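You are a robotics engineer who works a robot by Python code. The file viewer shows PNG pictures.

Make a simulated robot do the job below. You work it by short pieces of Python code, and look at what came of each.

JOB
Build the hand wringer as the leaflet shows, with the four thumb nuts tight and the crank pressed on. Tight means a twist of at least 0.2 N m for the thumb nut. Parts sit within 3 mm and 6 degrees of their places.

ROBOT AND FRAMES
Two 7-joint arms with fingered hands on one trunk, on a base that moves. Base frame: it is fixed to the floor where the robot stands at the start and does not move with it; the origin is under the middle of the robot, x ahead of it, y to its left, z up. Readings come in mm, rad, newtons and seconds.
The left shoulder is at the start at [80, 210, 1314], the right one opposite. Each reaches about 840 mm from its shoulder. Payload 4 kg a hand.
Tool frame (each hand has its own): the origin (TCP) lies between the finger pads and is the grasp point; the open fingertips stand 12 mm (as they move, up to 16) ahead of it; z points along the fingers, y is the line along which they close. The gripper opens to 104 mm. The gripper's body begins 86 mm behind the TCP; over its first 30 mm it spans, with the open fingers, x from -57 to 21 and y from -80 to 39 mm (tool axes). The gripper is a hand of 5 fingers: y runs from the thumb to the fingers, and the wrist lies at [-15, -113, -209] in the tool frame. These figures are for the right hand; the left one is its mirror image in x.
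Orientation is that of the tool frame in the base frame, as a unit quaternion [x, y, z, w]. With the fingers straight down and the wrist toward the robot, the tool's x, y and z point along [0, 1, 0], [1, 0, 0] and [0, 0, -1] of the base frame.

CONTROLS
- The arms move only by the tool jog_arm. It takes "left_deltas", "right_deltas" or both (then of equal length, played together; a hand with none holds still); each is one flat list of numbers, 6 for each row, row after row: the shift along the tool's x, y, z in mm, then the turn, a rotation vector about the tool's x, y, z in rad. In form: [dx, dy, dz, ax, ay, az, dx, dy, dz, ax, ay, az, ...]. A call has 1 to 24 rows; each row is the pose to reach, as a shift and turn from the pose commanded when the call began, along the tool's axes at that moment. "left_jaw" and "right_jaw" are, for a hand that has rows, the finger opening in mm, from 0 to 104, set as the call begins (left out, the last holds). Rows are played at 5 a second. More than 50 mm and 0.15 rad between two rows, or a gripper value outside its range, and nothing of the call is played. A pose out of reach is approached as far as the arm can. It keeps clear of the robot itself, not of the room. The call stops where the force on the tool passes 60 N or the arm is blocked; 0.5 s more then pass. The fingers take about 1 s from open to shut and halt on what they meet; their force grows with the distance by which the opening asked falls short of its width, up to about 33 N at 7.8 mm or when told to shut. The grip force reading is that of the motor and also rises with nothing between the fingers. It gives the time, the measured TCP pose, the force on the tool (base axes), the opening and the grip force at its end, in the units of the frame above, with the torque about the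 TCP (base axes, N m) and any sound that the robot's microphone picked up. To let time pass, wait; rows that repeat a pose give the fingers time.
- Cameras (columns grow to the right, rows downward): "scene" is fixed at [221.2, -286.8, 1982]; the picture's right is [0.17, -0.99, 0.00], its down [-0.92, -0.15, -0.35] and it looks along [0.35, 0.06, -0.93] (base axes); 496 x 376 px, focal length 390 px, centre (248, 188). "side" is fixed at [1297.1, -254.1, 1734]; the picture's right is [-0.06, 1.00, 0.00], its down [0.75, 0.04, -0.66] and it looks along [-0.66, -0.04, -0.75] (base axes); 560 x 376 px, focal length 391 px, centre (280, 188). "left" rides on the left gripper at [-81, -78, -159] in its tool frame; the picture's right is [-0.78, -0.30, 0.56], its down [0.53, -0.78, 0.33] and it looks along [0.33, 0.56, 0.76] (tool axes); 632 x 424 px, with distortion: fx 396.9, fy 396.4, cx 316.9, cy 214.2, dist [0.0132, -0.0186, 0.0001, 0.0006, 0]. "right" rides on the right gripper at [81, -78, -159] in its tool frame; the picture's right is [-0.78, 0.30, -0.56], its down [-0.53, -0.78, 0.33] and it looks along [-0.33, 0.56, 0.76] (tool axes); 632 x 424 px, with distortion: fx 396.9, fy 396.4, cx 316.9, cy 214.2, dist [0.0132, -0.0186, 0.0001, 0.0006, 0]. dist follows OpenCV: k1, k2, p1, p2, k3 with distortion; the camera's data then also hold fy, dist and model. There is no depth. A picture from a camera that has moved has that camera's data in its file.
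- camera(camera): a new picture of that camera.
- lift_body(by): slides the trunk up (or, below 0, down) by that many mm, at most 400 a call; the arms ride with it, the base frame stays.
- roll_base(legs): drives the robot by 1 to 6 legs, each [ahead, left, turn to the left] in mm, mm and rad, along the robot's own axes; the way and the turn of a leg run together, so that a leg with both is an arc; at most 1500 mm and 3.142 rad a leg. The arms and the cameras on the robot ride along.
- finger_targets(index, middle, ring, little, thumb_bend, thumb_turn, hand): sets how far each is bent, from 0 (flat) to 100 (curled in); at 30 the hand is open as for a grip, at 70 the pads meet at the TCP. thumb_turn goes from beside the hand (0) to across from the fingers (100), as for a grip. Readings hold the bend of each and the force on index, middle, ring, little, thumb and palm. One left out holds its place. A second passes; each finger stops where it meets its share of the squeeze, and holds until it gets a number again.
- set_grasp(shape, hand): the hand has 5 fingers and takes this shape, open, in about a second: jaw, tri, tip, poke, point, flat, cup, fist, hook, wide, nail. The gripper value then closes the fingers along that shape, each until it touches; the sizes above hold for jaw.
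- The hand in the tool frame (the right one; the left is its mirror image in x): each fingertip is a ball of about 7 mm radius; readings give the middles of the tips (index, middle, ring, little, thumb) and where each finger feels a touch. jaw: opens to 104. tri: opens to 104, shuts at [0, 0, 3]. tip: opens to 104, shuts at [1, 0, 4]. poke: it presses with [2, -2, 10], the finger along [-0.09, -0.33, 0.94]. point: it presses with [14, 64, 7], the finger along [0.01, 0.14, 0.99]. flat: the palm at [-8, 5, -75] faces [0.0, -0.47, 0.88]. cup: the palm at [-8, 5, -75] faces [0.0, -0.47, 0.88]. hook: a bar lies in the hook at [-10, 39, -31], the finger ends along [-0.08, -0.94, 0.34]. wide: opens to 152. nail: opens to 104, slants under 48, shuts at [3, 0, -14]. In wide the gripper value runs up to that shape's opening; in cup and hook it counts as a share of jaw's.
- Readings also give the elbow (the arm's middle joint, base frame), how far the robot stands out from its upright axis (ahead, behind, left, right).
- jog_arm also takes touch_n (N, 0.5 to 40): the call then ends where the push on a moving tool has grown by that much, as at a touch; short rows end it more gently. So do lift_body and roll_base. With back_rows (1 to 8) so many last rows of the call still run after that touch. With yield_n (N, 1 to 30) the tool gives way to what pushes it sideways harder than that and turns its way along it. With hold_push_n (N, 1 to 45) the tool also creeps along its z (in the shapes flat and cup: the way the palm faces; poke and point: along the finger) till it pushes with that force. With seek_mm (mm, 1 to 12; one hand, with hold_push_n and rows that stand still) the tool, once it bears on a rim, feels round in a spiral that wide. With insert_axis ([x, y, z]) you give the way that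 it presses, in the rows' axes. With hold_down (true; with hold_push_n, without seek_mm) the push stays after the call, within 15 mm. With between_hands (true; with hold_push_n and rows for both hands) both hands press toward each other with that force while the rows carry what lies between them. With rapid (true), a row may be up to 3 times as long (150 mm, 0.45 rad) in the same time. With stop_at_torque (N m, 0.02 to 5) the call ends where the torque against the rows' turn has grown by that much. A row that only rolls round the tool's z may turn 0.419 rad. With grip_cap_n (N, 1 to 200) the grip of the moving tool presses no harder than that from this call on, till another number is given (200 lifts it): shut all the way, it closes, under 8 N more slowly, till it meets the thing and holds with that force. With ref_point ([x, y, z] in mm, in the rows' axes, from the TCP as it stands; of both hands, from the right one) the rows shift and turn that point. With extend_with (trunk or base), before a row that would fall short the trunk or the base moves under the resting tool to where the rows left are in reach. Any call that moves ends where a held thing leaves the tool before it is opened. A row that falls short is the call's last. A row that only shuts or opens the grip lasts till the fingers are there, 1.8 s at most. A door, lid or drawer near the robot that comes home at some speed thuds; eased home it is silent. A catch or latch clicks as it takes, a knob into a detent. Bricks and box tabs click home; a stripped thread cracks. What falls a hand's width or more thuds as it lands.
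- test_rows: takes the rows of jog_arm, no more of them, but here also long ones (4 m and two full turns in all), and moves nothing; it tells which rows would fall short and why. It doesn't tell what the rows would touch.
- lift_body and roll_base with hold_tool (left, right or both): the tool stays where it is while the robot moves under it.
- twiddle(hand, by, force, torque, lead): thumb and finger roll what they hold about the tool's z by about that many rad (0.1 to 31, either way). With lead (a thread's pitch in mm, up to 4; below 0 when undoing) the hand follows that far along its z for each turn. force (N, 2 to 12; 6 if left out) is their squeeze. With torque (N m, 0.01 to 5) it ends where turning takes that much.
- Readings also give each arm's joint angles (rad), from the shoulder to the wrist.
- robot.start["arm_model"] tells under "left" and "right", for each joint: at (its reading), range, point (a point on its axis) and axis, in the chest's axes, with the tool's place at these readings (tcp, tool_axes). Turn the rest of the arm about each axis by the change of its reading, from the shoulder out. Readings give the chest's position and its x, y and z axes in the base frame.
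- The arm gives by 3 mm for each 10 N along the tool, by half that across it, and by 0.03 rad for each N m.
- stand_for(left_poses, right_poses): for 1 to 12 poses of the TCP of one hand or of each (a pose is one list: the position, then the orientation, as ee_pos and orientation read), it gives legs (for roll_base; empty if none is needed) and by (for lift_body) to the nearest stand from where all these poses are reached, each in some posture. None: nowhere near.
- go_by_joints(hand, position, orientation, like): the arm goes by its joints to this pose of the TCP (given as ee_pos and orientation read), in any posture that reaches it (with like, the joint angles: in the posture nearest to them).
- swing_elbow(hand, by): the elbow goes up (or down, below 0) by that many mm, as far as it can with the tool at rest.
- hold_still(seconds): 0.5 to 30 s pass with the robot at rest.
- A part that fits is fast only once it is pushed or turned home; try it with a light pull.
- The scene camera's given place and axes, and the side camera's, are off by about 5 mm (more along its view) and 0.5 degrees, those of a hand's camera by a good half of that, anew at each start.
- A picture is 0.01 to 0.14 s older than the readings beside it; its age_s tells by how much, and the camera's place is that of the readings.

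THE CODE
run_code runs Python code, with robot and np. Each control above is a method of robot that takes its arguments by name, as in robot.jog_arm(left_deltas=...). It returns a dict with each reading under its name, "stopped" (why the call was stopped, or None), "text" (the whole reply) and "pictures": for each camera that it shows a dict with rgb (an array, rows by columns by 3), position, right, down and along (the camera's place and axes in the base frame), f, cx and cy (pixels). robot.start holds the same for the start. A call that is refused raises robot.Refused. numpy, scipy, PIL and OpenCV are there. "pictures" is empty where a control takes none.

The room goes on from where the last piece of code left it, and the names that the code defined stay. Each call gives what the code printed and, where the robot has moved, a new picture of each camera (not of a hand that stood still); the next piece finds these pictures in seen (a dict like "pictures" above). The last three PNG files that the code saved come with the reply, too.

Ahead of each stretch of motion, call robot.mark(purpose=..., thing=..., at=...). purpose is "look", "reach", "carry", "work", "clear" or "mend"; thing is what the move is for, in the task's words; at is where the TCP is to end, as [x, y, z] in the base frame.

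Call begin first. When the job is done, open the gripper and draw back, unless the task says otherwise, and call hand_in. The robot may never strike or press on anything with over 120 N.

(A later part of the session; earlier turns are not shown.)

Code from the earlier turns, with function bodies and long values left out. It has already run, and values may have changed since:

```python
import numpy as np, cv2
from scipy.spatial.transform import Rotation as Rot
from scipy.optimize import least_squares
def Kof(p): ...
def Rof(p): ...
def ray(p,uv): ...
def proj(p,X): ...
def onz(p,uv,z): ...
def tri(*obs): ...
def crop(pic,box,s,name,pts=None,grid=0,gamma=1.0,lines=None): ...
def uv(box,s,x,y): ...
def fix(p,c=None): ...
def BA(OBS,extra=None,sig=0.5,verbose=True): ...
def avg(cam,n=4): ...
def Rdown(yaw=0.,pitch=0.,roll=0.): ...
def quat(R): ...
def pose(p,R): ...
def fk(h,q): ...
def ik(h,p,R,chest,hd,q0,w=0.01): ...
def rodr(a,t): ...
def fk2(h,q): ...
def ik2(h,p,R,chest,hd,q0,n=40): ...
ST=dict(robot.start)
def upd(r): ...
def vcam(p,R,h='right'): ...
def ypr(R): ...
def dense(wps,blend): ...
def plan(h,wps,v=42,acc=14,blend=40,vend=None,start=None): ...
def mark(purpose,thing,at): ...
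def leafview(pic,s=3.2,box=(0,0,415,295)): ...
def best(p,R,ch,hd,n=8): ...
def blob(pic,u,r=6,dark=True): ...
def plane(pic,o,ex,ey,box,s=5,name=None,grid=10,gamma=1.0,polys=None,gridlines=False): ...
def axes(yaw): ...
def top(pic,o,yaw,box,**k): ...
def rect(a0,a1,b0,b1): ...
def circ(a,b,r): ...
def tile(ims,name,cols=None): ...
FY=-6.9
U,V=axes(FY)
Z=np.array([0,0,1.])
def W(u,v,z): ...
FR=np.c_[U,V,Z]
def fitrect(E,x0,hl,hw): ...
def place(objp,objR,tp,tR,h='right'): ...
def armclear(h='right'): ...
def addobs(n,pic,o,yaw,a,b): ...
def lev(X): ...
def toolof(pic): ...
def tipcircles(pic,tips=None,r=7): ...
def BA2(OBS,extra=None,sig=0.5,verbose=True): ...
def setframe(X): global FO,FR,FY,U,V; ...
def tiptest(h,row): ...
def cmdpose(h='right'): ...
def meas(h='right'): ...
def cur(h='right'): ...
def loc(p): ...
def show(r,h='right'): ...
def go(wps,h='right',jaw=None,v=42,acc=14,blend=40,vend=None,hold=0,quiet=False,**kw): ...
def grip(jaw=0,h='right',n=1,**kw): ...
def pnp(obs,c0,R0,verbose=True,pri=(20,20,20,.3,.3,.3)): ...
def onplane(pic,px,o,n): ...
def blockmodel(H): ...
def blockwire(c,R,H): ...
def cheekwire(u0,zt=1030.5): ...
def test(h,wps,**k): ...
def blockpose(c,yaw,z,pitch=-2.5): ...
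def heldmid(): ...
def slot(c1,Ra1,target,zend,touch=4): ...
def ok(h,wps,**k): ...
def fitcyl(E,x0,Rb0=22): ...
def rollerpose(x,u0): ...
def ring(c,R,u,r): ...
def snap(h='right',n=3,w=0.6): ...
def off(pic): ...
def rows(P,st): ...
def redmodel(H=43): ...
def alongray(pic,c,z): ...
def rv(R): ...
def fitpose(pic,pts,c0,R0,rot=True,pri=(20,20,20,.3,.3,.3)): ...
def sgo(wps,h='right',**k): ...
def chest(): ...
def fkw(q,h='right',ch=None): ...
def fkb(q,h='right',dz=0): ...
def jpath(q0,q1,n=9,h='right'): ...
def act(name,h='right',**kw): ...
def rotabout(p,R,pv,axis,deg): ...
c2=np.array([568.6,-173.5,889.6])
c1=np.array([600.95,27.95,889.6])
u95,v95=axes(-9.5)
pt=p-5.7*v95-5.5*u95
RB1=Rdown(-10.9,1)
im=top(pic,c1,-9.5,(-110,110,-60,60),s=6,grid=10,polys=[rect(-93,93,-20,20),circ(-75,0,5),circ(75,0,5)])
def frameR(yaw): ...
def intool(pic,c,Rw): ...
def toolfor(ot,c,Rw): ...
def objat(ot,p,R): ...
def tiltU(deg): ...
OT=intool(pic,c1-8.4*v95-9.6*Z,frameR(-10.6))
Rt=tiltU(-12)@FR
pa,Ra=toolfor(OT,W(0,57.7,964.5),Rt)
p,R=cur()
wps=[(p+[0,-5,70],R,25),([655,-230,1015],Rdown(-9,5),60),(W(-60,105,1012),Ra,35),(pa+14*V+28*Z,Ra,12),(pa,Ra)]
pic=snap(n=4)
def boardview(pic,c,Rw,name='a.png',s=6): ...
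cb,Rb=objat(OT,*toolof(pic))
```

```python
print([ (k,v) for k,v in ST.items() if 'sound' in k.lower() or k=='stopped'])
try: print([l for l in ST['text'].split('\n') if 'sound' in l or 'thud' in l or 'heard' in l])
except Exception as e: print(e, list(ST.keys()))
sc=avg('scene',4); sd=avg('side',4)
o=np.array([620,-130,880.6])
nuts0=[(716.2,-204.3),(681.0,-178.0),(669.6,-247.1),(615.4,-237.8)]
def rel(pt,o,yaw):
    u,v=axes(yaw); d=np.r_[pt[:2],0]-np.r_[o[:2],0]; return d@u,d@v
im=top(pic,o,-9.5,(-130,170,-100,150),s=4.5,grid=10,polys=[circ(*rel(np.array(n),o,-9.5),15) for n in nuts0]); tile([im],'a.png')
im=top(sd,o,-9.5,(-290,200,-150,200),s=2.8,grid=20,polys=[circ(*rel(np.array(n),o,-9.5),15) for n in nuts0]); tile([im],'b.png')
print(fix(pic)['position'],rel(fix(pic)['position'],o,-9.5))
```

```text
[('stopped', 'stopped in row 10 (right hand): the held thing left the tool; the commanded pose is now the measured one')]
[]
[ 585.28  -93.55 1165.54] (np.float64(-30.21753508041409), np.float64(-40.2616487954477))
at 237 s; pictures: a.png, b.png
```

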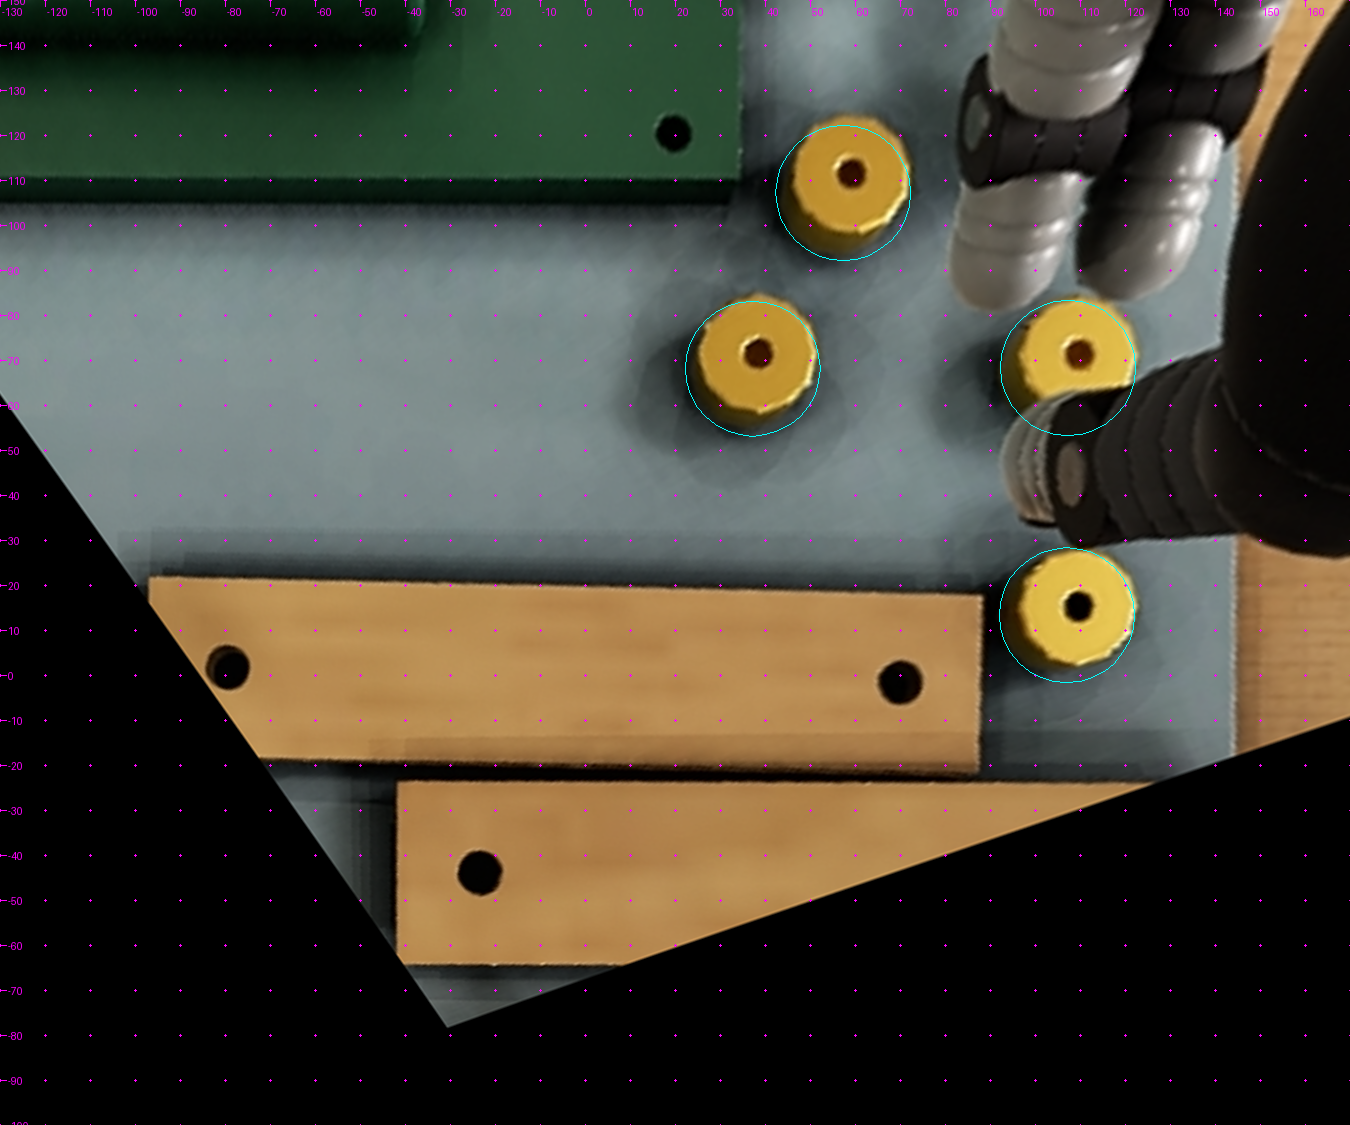

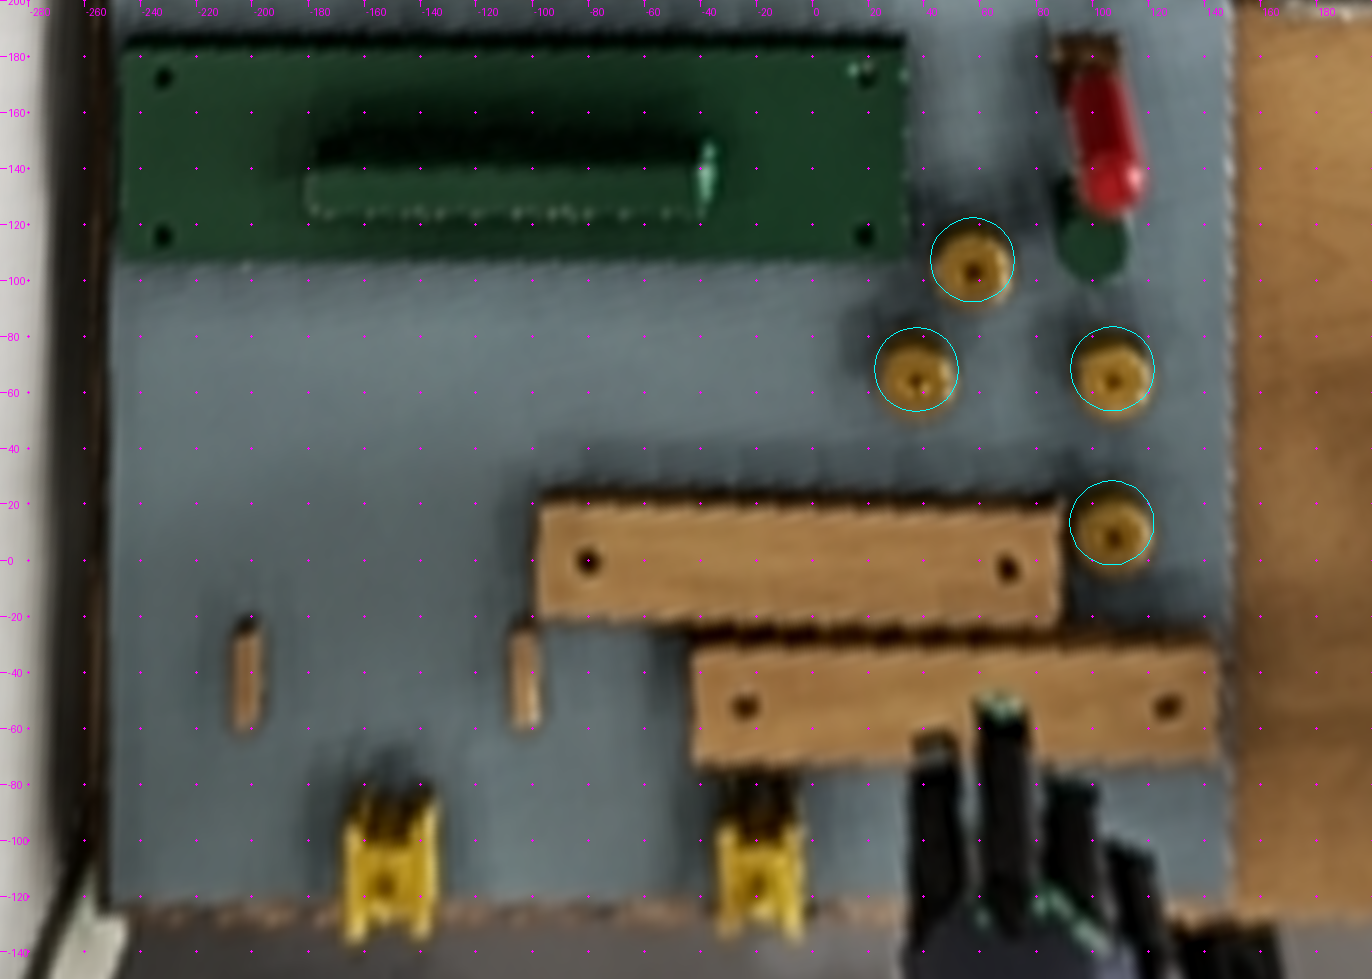

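```python
PD=pic
o=np.array([620,-130,880.6])
cB2=o+51.3*u95-43.8*v95; cB2[2]=886.5
print(cB2,c2)
tp=cB2+55*u95; tp[2]=884
RBd=Rdown(-9.5,0)
mark('reach','board',list(tp))
sgo([(np.r_[tp[:2]+[8,8],950],RBd,20),(np.r_[tp[:2],915],RBd)],jaw=50,v=30)
print(ST['right_fingertips'],ST['right_shape'])
pic=snap(n=4)
im=top(pic,cB2,-9.5,(-110,110,-45,85),s=6,grid=10,polys=[rect(-92.7,92.7,-20,20),circ(-75,0,5),circ(75,0,5)]); tile([im],'a.png')
print(rel(fix(pic)['position'],cB2,-9.5),fix(pic)['position'])
```

```text
[ 568.33 -173.37  886.5 ] [ 568.6 -173.5  889.6]
t 238.2 | cmd [ 559.26 -227.61  915.  ] loc [-295.36    2.24  915.  ] ypr [-9.5  0.   0. ] read-cmd [-0.26  0.91 -0.1 ] [0.25 0.06 0.09] 
    F [0.4, -1.1, 0.1] T [0.02, 0.01, -0.02] w 48.7 ff [0.0, 0.0, 0.1, 0.1, 0.2, 0.0] elbow [195.0, -102.0, 1241.3]
[[8.9, 31.6, 3.9], [-9.2, 32.0, 4.4], [-25.3, -7.5, -54.8], [-36.8, -9.1, -62.2], [-0.5, -33.0, 3.6]] tri
    pic-cmd [-0.42  0.81  1.43] [0.4  0.05 0.19]
(np.float64(-23.068343636253328), np.float64(-80.64456587339032)) [ 492.6  -137.31 1072.95]
at 238 s; pictures: scene, right, side, a.png
```

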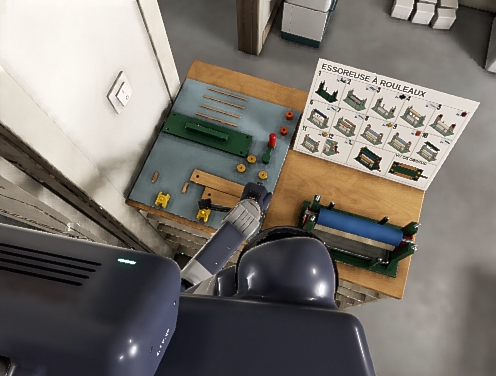

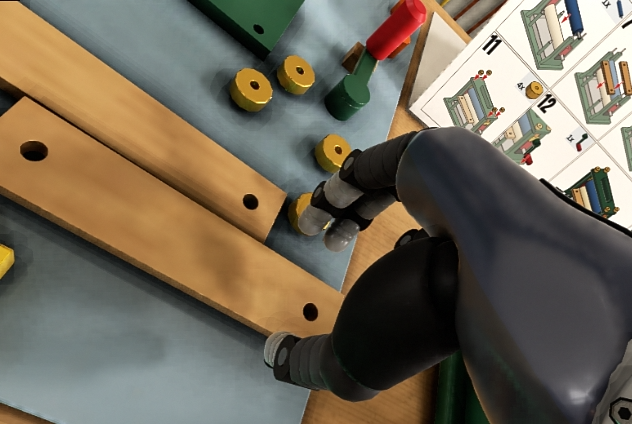

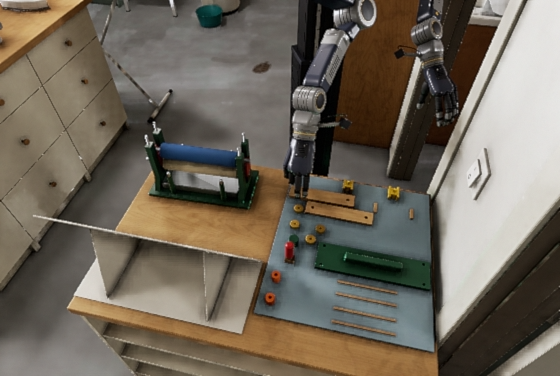

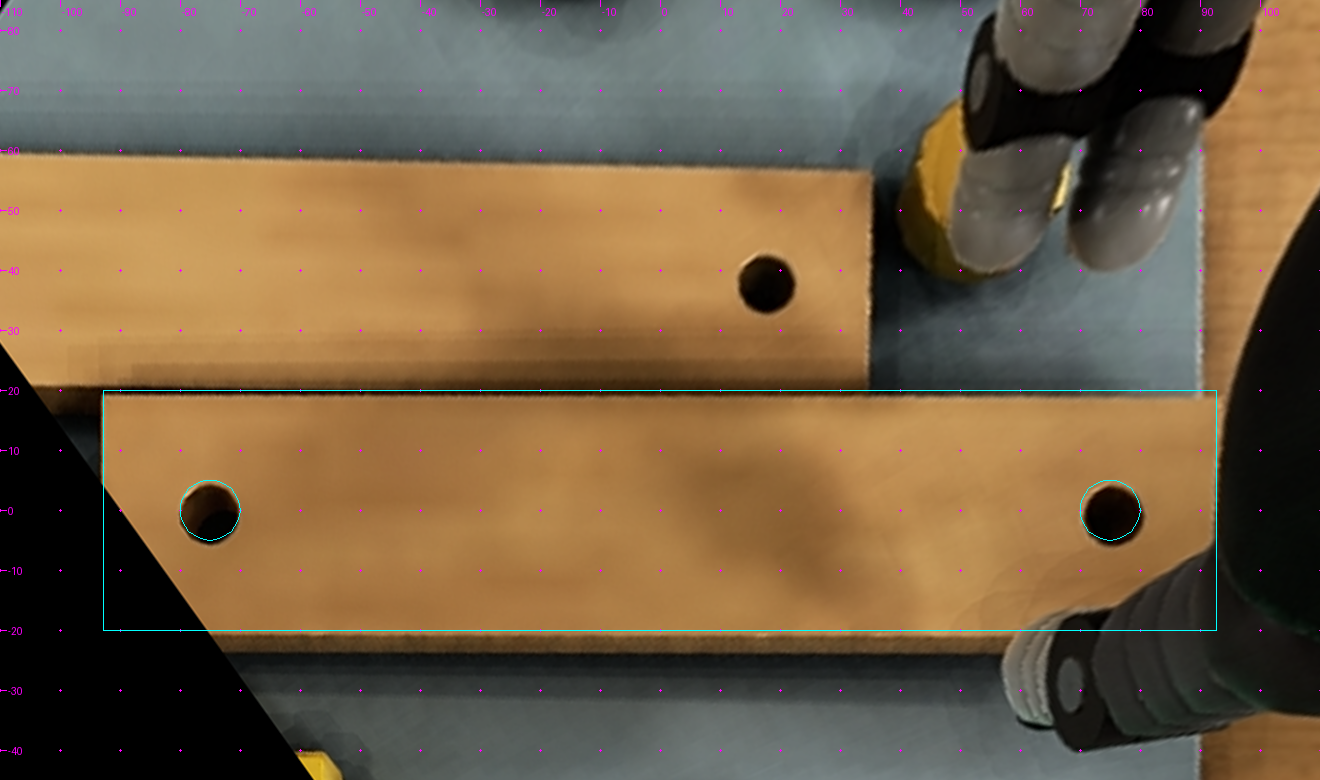

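```python
p,R=cur()
tp=np.r_[p[:2],884.0]-0.7*v95
go([(tp,R)],v=8,acc=4,touch_n=3)
grip(12,grip_cap_n=18)
print(ST['right_touch'])
picA=snap(n=3)
p,R=cur()
mark('carry','board',list(W(55,60,970)))
go([(p+16*Z,R)],v=8,acc=4)
print(ST['right_fingertips'],ST['right_touch'])
picB=snap(n=3)
tile([top(picA,cB2,-9.5,(-110,110,-45,45),s=6,grid=10,polys=[rect(-92.7,92.7,-20,20),circ(-75,0,5),circ(75,0,5)]),top(picB,cB2+16*Z,-9.5,(-110,110,-45,45),s=6,grid=10,polys=[rect(-92.7,92.7,-20,20),circ(-75,0,5),circ(75,0,5)])],'a.png',cols=1)
```

```text
t 239.9 | cmd [ 558.57 -227.5   884.  ] loc [-295.4     1.54  884.  ] ypr [-9.5  0.   0. ] read-cmd [-0.87 -0.9   0.3 ] [0.25 0.06 0.09] 
    F [0.7, -0.3, -0.7] T [0.04, 0.0, -0.01] w 48.7 ff [0.1, 0.1, 0.0, 0.0, 0.0, 0.0] elbow [200.1, -116.1, 1230.1]
t 241.2 | cmd [ 558.57 -227.5   884.  ] loc [-295.4     1.54  884.  ] ypr [-9.5  0.   0. ] read-cmd [-0.97 -0.7   0.3 ] [0.25 0.06 0.09] 
    F [-0.1, 0.3, -0.1] T [0.02, -0.02, 0.02] w 34.5 ff [8.6, 8.7, 0.0, 0.0, 17.5, 0.0] elbow [200.1, -116.1, 1230.1]
    tips [[8.5, 25.3, 3.8], [-9.2, 25.4, 4.2], [-23.9, -7.1, -61.4], [-35.6, -8.1, -67.0], [-0.5, -24.1, 3.1]] [56.0, 57.0, 99.0, 100.0, 57.0, 100.0]
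[[7.7, 19.7, 4.7], [-9.1, 20.2, 3.8], None, None, [-0.4, -20.7, 3.2]]
    pic-cmd [-0.06  0.26  2.05] [0.29 0.09 0.25]
t 242.3 | cmd [ 558.57 -227.5   900.  ] loc [-295.4     1.54  900.  ] ypr [-9.5  0.   0. ] read-cmd [-0.87 -1.    0.9 ] [0.17 0.15 0.09] 
    F [0.5, -0.2, 0.1] T [-0.02, 0.02, 0.01] w 33.3 ff [8.4, 9.0, 0.0, 0.1, 17.5, 0.0] elbow [194.8, -111.2, 1235.0]
[[8.5, 25.3, 3.8], [-9.2, 25.4, 4.2], [-25.1, -5.1, -65.4], [-37.2, -5.7, -70.9], [-0.5, -24.1, 3.1]] [[7.7, 20.8, 3.8], [-9.4, 20.0, 3.5], None, None, [0.0, -20.1, 2.6]]
    pic-cmd [0.34 0.23 2.54] [0.2  0.05 0.17]
at 242 s; pictures: scene, right, side, a.png
```

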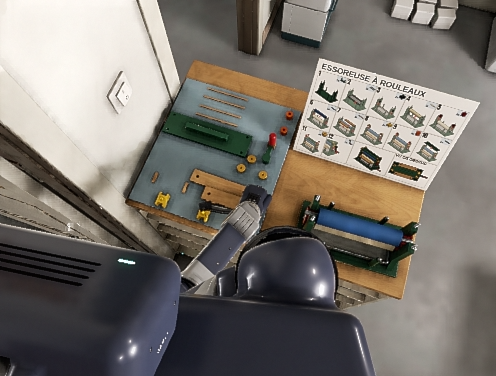

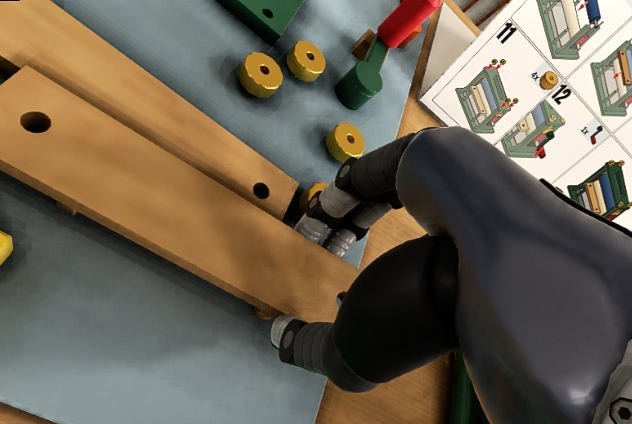

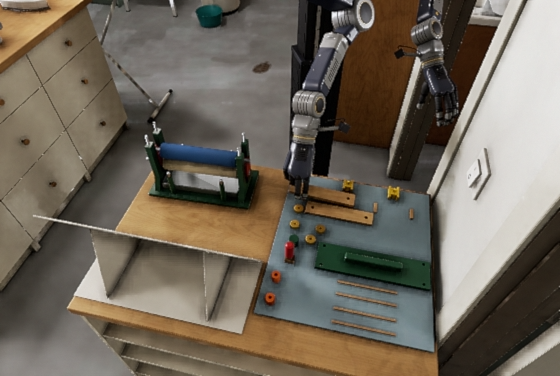

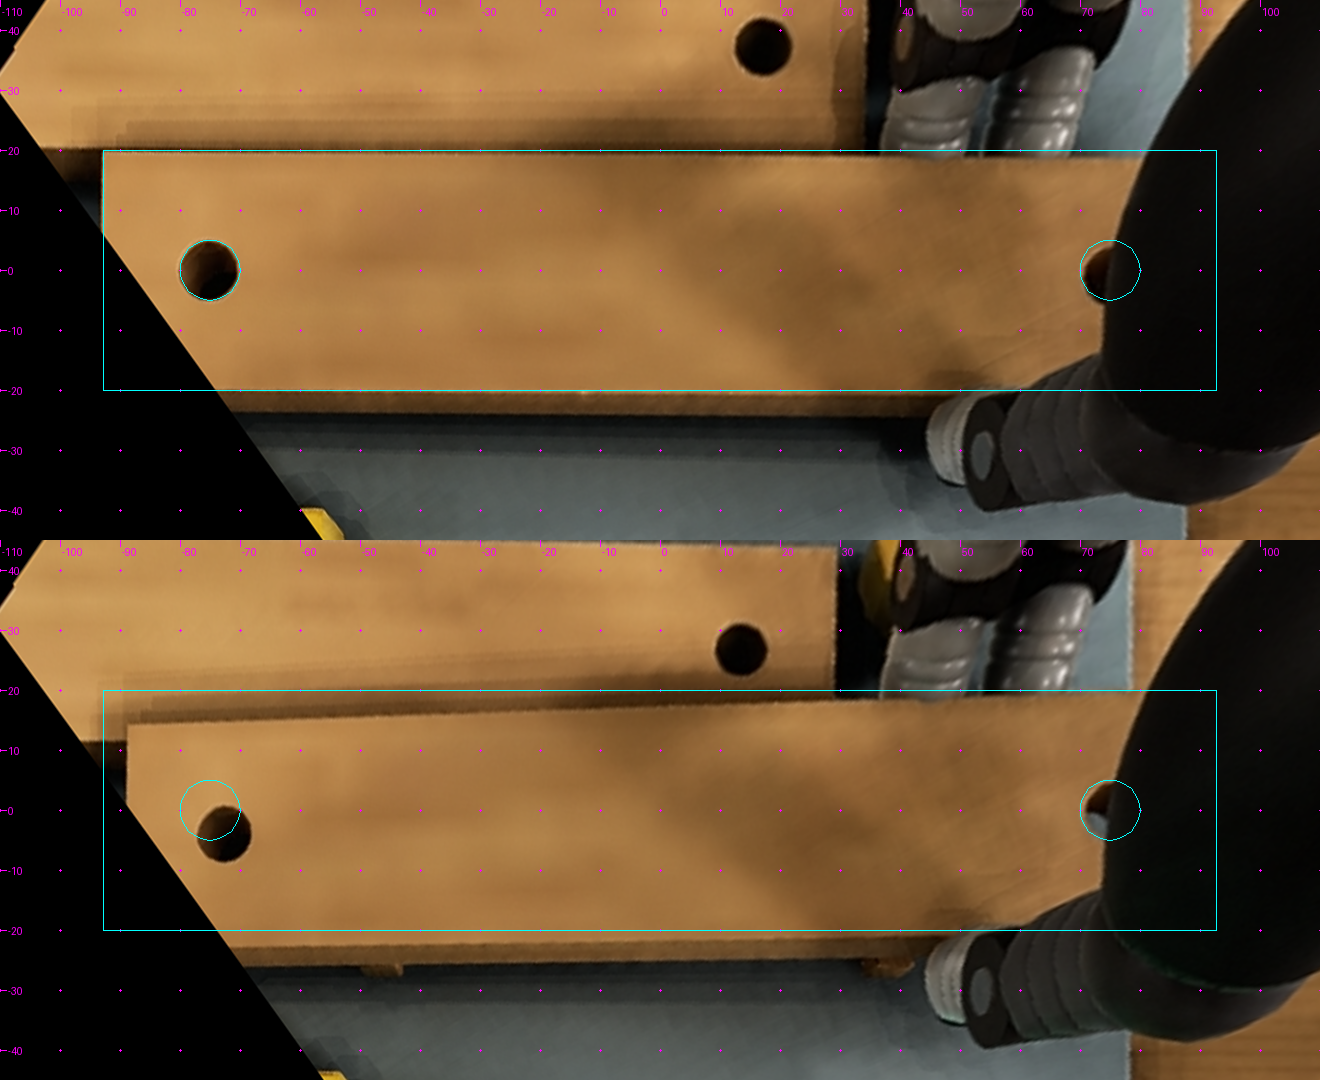

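```python
act('hold_still',seconds=1.5)
picC=snap(n=3)
tile([top(p_,cB2+16*Z,-9.5,(-110,110,-45,45),s=6,grid=10,polys=[rect(-92.7,92.7,-20,20),circ(-75,0,5),circ(75,0,5)]) for p_ in (picB,picC)],'a.png',cols=1)
print(ST['right_fingertips'],ST['right_touch'])
```

```text
t 243.8 | cmd [ 558.57 -227.5   900.  ] loc [-295.4     1.54  900.  ] ypr [-9.5  0.   0. ] read-cmd [-0.87 -0.8   0.7 ] [0.17 0.15 0.09] 
    F [0.7, 1.2, -0.6] T [0.0, 0.01, -0.01] w 33.3 ff [8.5, 9.0, 0.0, 0.0, 17.5, 0.0] elbow [194.8, -111.2, 1235.0]
    pic-cmd [0.35 0.38 2.31] [0.22 0.05 0.17]
[[8.5, 25.3, 3.8], [-9.2, 25.4, 4.2], [-25.1, -5.1, -65.4], [-37.2, -5.7, -70.9], [-0.5, -24.1, 3.1]] [[8.1, 19.7, 3.7], [-8.7, 19.6, 3.6], None, None, [0.0, -19.6, 3.3]]
at 244 s; pictures: scene, side, a.png
```

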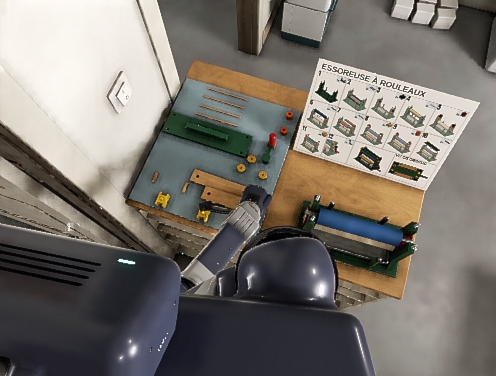

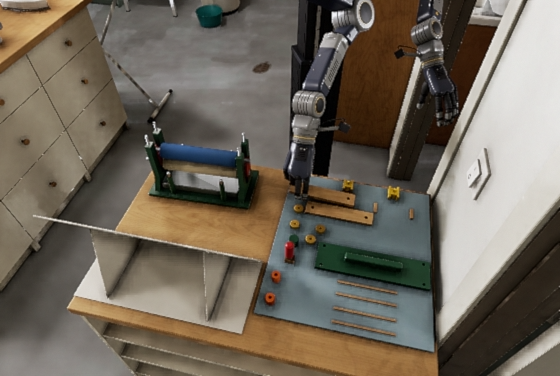

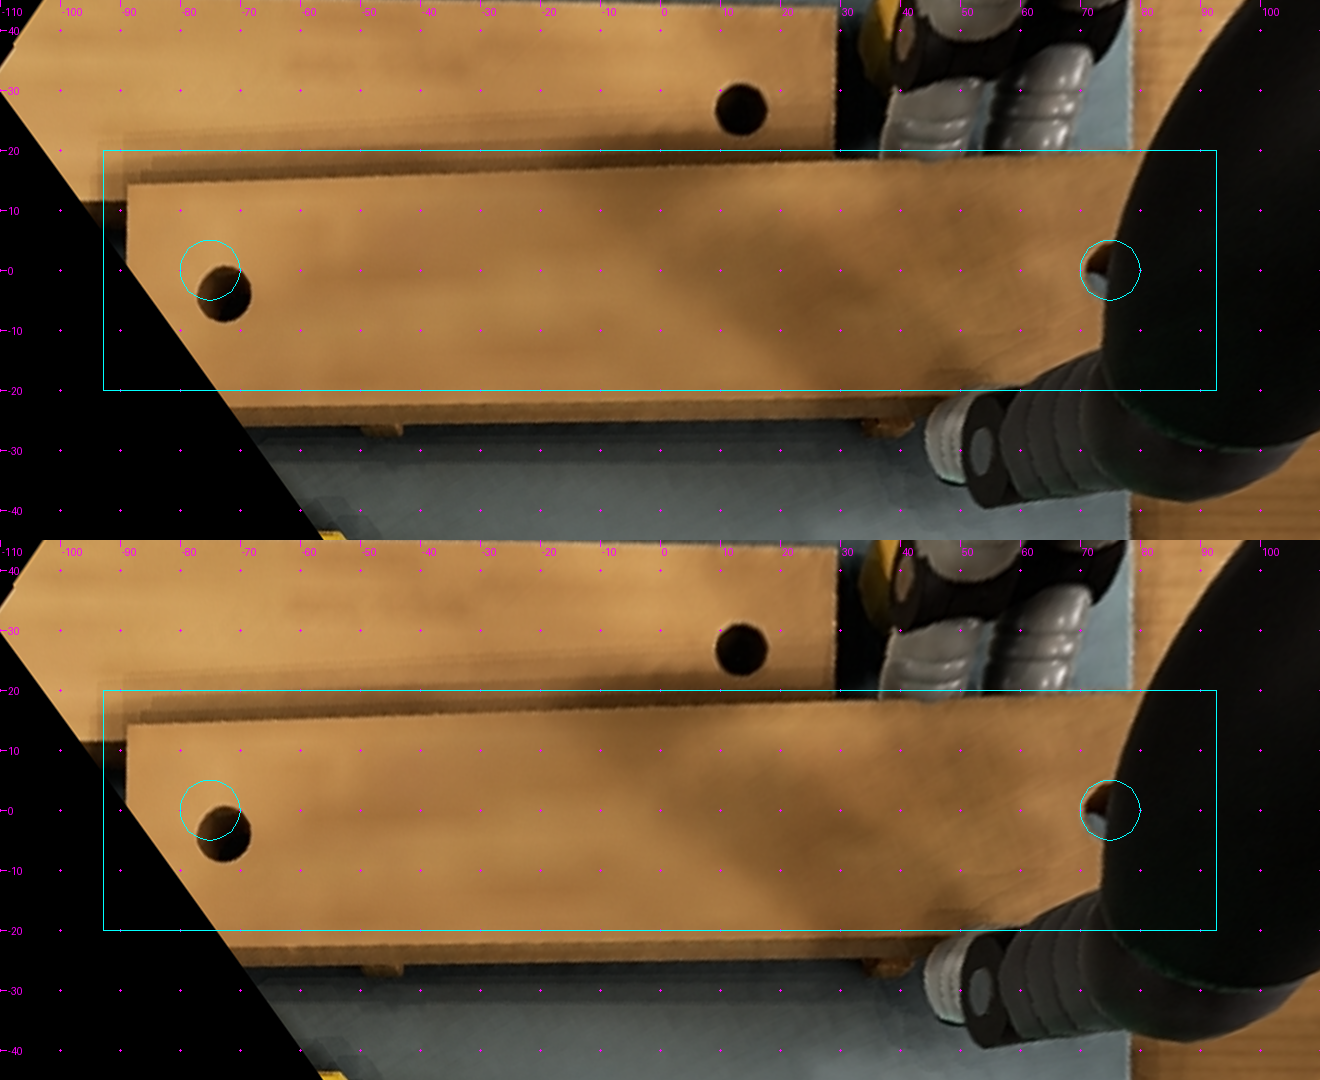

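```python
def fitobj(pic,o,ex,ey,feats,c0,R0,pri=(10,10,10,.2,.2,.2),quiet=False):
    "feats: (apparent x, y on the flattened plane, model x or None, model y or None, model z)"
    cam=fix(pic)['position']
    def f(x):
        Rr=Rot.from_rotvec(x[3:]).as_matrix()@R0; c=c0+x[:3]; r=[]
        for ax_,ay_,mx,my,mz in feats:
            d=Rr.T@(o+ax_*ex+ay_*ey-cam); s=Rr.T@(cam-c); q=s+d*(mz-s[2])/d[2]
            if mx is not None: r.append(q[0]-mx)
            if my is not None: r.append(q[1]-my)
        return np.r_[r,0.2*x/np.array(pri)]
    s=least_squares(f,np.zeros(6)); x=s.x
    if not quiet: print('res',s.fun[:-6].round(1))
    return c0+x[:3],Rot.from_rotvec(x[3:]).as_matrix()@R0
fe=[(-72.8,-3.9,-75,0,10),(-88.8,14.3,-92.8,20,10),(0,17.2,None,20,10),(70,19.3,None,20,10),(-60,-22.5,None,-20,10),(40,-21.1,None,-20,10),(70.8,0,70.1,None,10),(-89,3,-92.8,None,10),(-60,-25.9,None,-20,0),(30,-24.9,None,-20,0)]
cb,Rb=fitobj(picC,cB2+16*Z,u95,v95,fe,cB2+6*Z,frameR(-9.5),pri=(5,5,3,.02,.1,.1))
print(rel(cb,cB2,-9.5),cb[2],np.degrees(Rot.from_matrix(frameR(-9.5).T@Rb).as_rotvec()))
OT=intool(picC,cb,Rb); print(OT[0])
Rt=tiltU(-16)@FR
pa,Ra=toolfor(OT,W(0,57.7,966),Rt); print(loc(pa),ypr(Ra))
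p,R=cur()
wps=[(p+[5,0,50],R,25),(W(-215,105,1010),Rdown(-8,8),45),(W(-10,108,1015),Ra,35),(pa+14*V+26*Z,Ra,12),(pa,Ra)]
print(ok('right',wps,v=32,acc=9))
```

```text
res [-0.1 -0.1 -0.  -0.1  0.  -0.  -0.  -0.1  0.   0.1  0.3  0.1]
(np.float64(0.3851920864718981), np.float64(-1.0829575150761754)) 889.823818869738 [-1.68 -3.62 -0.57]
[54.33 -0.46 11.66]
[ 54.97  60.71 973.59] [-7.  14.4  3.8]
(18, 'every row is in reach')
at 244 s; pictures: scene, side
```

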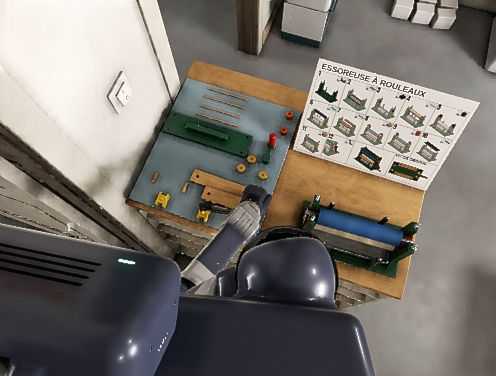

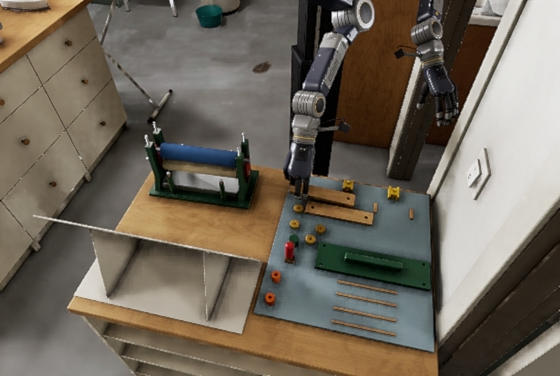

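```python
mark('carry','board',list(pa))
r=sgo(wps,v=32,acc=9)
print(ST['right_joint angles'],ST['right_touch'],ST['right_fingertips'])
pic=snap(n=4)
cb,Rb=objat(OT,*toolof(pic)); print(loc(cb))
def boardview(pic,c,Rw,s=6):
    return plane(pic,c+10*Rw[:,2],Rw[:,0],Rw[:,1],(-125,105,-50,45),s=s,grid=10,polys=[rect(-92.8,92.8,-20,20),circ(-75,0,4.9),circ(75,0,4.9)])
tile([boardview(pic,cb,Rb),top(pic,W(0,0,960.4),FY,(-135,135,-75,110),s=5,grid=10,polys=[circ(a,b,4) for a in(-75,75) for b in(-57.7,57.7)])],'a.png',cols=1)
print(loc(fix(pic)['position']))
```

```text
t 247.4 | cmd [ 616.05 -544.72 1008.81] loc [  13.03   95.4  1008.81] ypr [-7.1 14.   3.9] read-cmd [ 0.15 -0.68  0.39] [-0.07  0.19  0.02] 
    F [-0.5, 0.2, -0.2] T [-0.04, 0.04, 0.0] w 13.0 ff [0.0, 0.0, 0.0, 0.0, 0.0, 0.1] elbow [472.0, -286.1, 1182.3]
   > stopped in row 16 (right hand): the held thing left the tool; the commanded pose is now the measured one
[0.258, 0.66, 1.314, 1.531, -0.253, -1.574, -1.087] [[8.1, 19.7, 3.7], [-8.7, 19.6, 3.6], None, None, [0.0, -19.6, 3.3]] [[9.6, 14.0, 4.0], [-9.5, 12.7, 3.2], [-25.2, -6.7, -56.2], [-36.3, -8.2, -61.7], [-0.5, -12.6, 1.7]]
    pic-cmd [ 0.91 -1.    1.13] [0.01 0.09 0.03]
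[ -41.43   93.15 1001.98]
[ -53.27   56.53 1185.92]
at 247 s; pictures: scene, right, side, a.png
```

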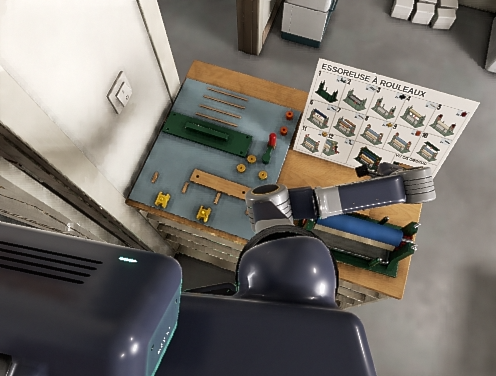

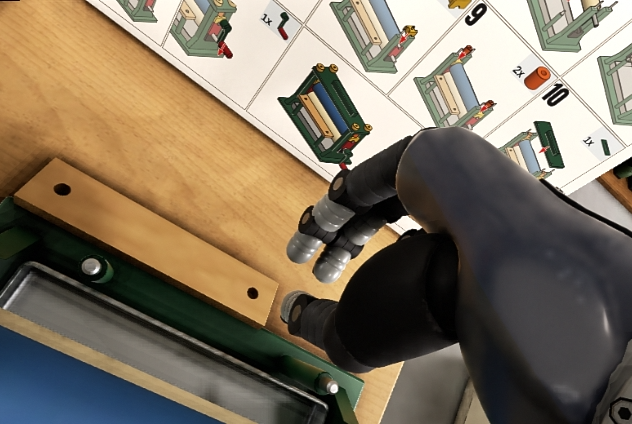

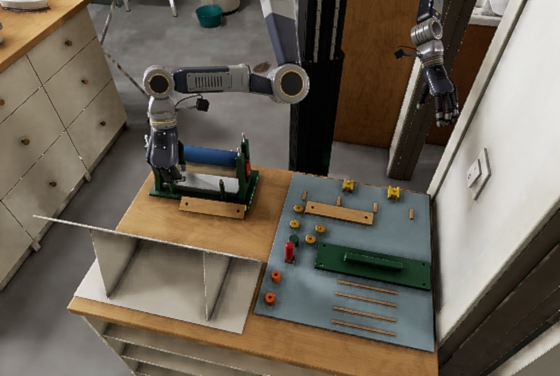

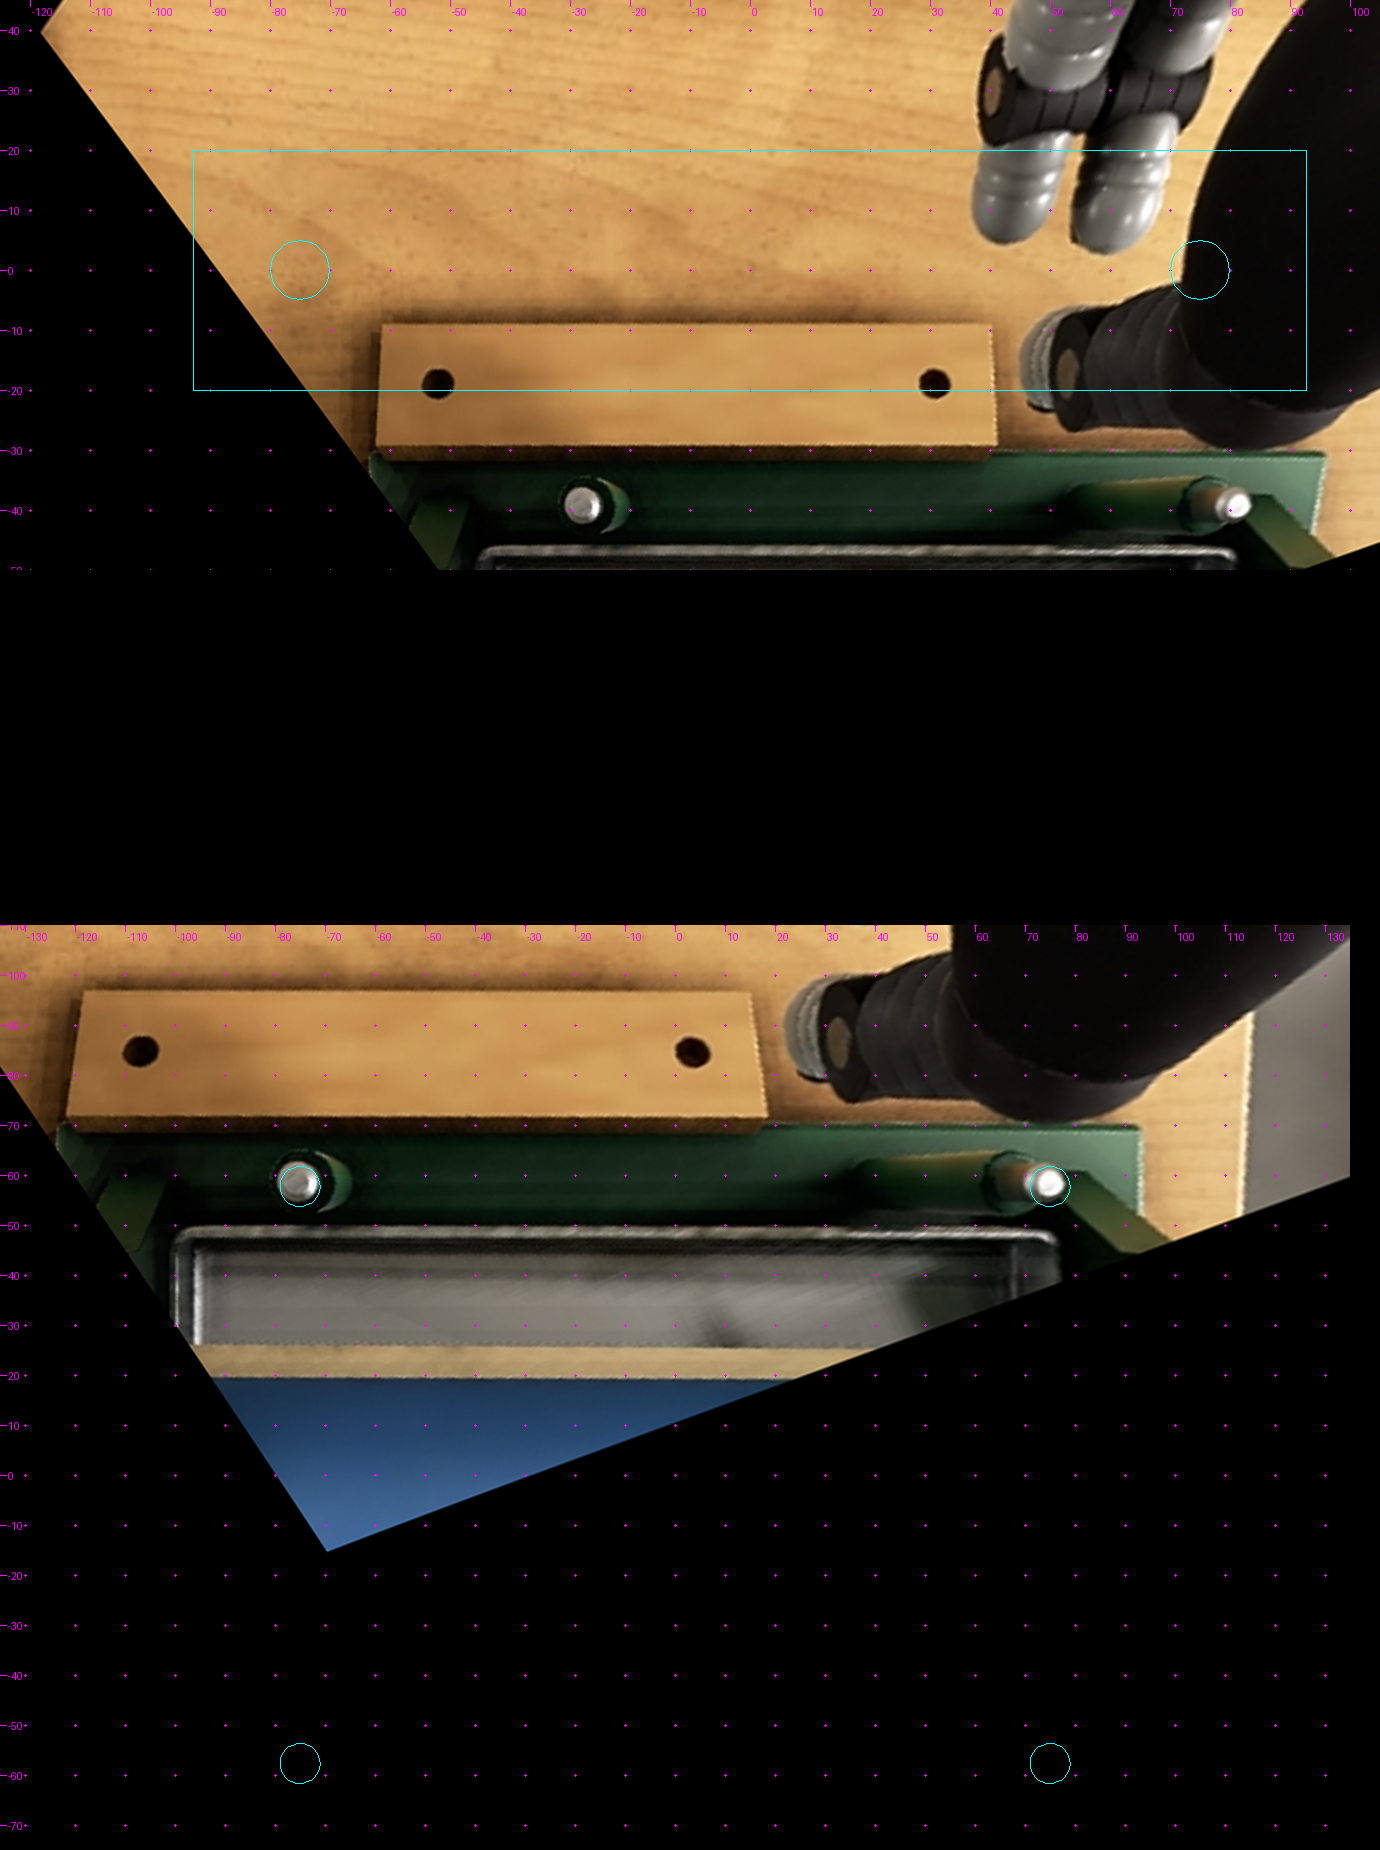

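```python
PE=pic
fe=[(-107,84.7,-75,0,10),(3.4,84.5,75,0,10),(-118.4,97,-92.8,20,10),(15,96.7,92.8,20,10),(-121.7,71.9,-92.8,-20,10),(18.5,71.6,92.8,-20,10),(-60,68.5,None,-20,0),(0,68.3,None,-20,0)]
cE,RE=fitobj(PE,W(0,0,960.4),U,V,fe,W(-52,93,872),tiltU(-13)@FR,pri=(10,10,10,.3,.1,.1))
print(loc(cE),rv(RE),[loc(cE+RE@np.array(m)).round(1) for m in [(0,-20,0),(0,-20,10),(0,20,0),(0,20,10)]])
sd=avg('side',4); crop(sd,(135,140,275,230),9,'a.png',gamma=0.7)
crop(PE,(0,140,400,424),3.4,'b.png',gamma=0.7)
print(r['text'][-700:])
```

```text
res [-0.1 -0.2 -0.1 -0.2 -0.2 -0.2  0.3 -0.3  0.2  0.1 -0.  -0.   0.4  0.3]
[-51.14  90.64 870.38] [-24.64   0.05  -0.09] [array([-51.2,  72.5, 878.7]), array([-51.2,  76.6, 887.8]), array([-51.1, 108.8, 862. ]), array([-51.1, 113. , 871.1])]
er forces: [0.0, 0.0, 0.0, 0.0, 0.0, 0.1]
right_fingertips: [[9.6, 14.0, 4.0], [-9.5, 12.7, 3.2], [-25.2, -6.7, -56.2], [-36.3, -8.2, -61.7], [-0.5, -12.6, 1.7]]
right_joint angles: [0.258, 0.66, 1.314, 1.531, -0.253, -1.574, -1.087]
right_elbow: [472.0, -286.1, 1182.3]
right joints allow a turn about the tool's z of: [3.142, -2.269]
trunk travel left (down, up): [-801.0, 39.0]
robot x, y, heading: [145.2, -148.5, 0.352]
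stands out: [364.0, 270.0, 463.0, 611.0]
chest position: [148.4, -150.4, 1424.7]
chest axes: [[0.9388, 0.3444, -0.0015], [-0.3444, 0.9388, -0.0006], [0.0012, 0.001, 1.0]]
stopped in row 16 (right hand): the held thing left the tool; the commanded pose is now the measured one
at 247 s; pictures: a.png, b.png
```

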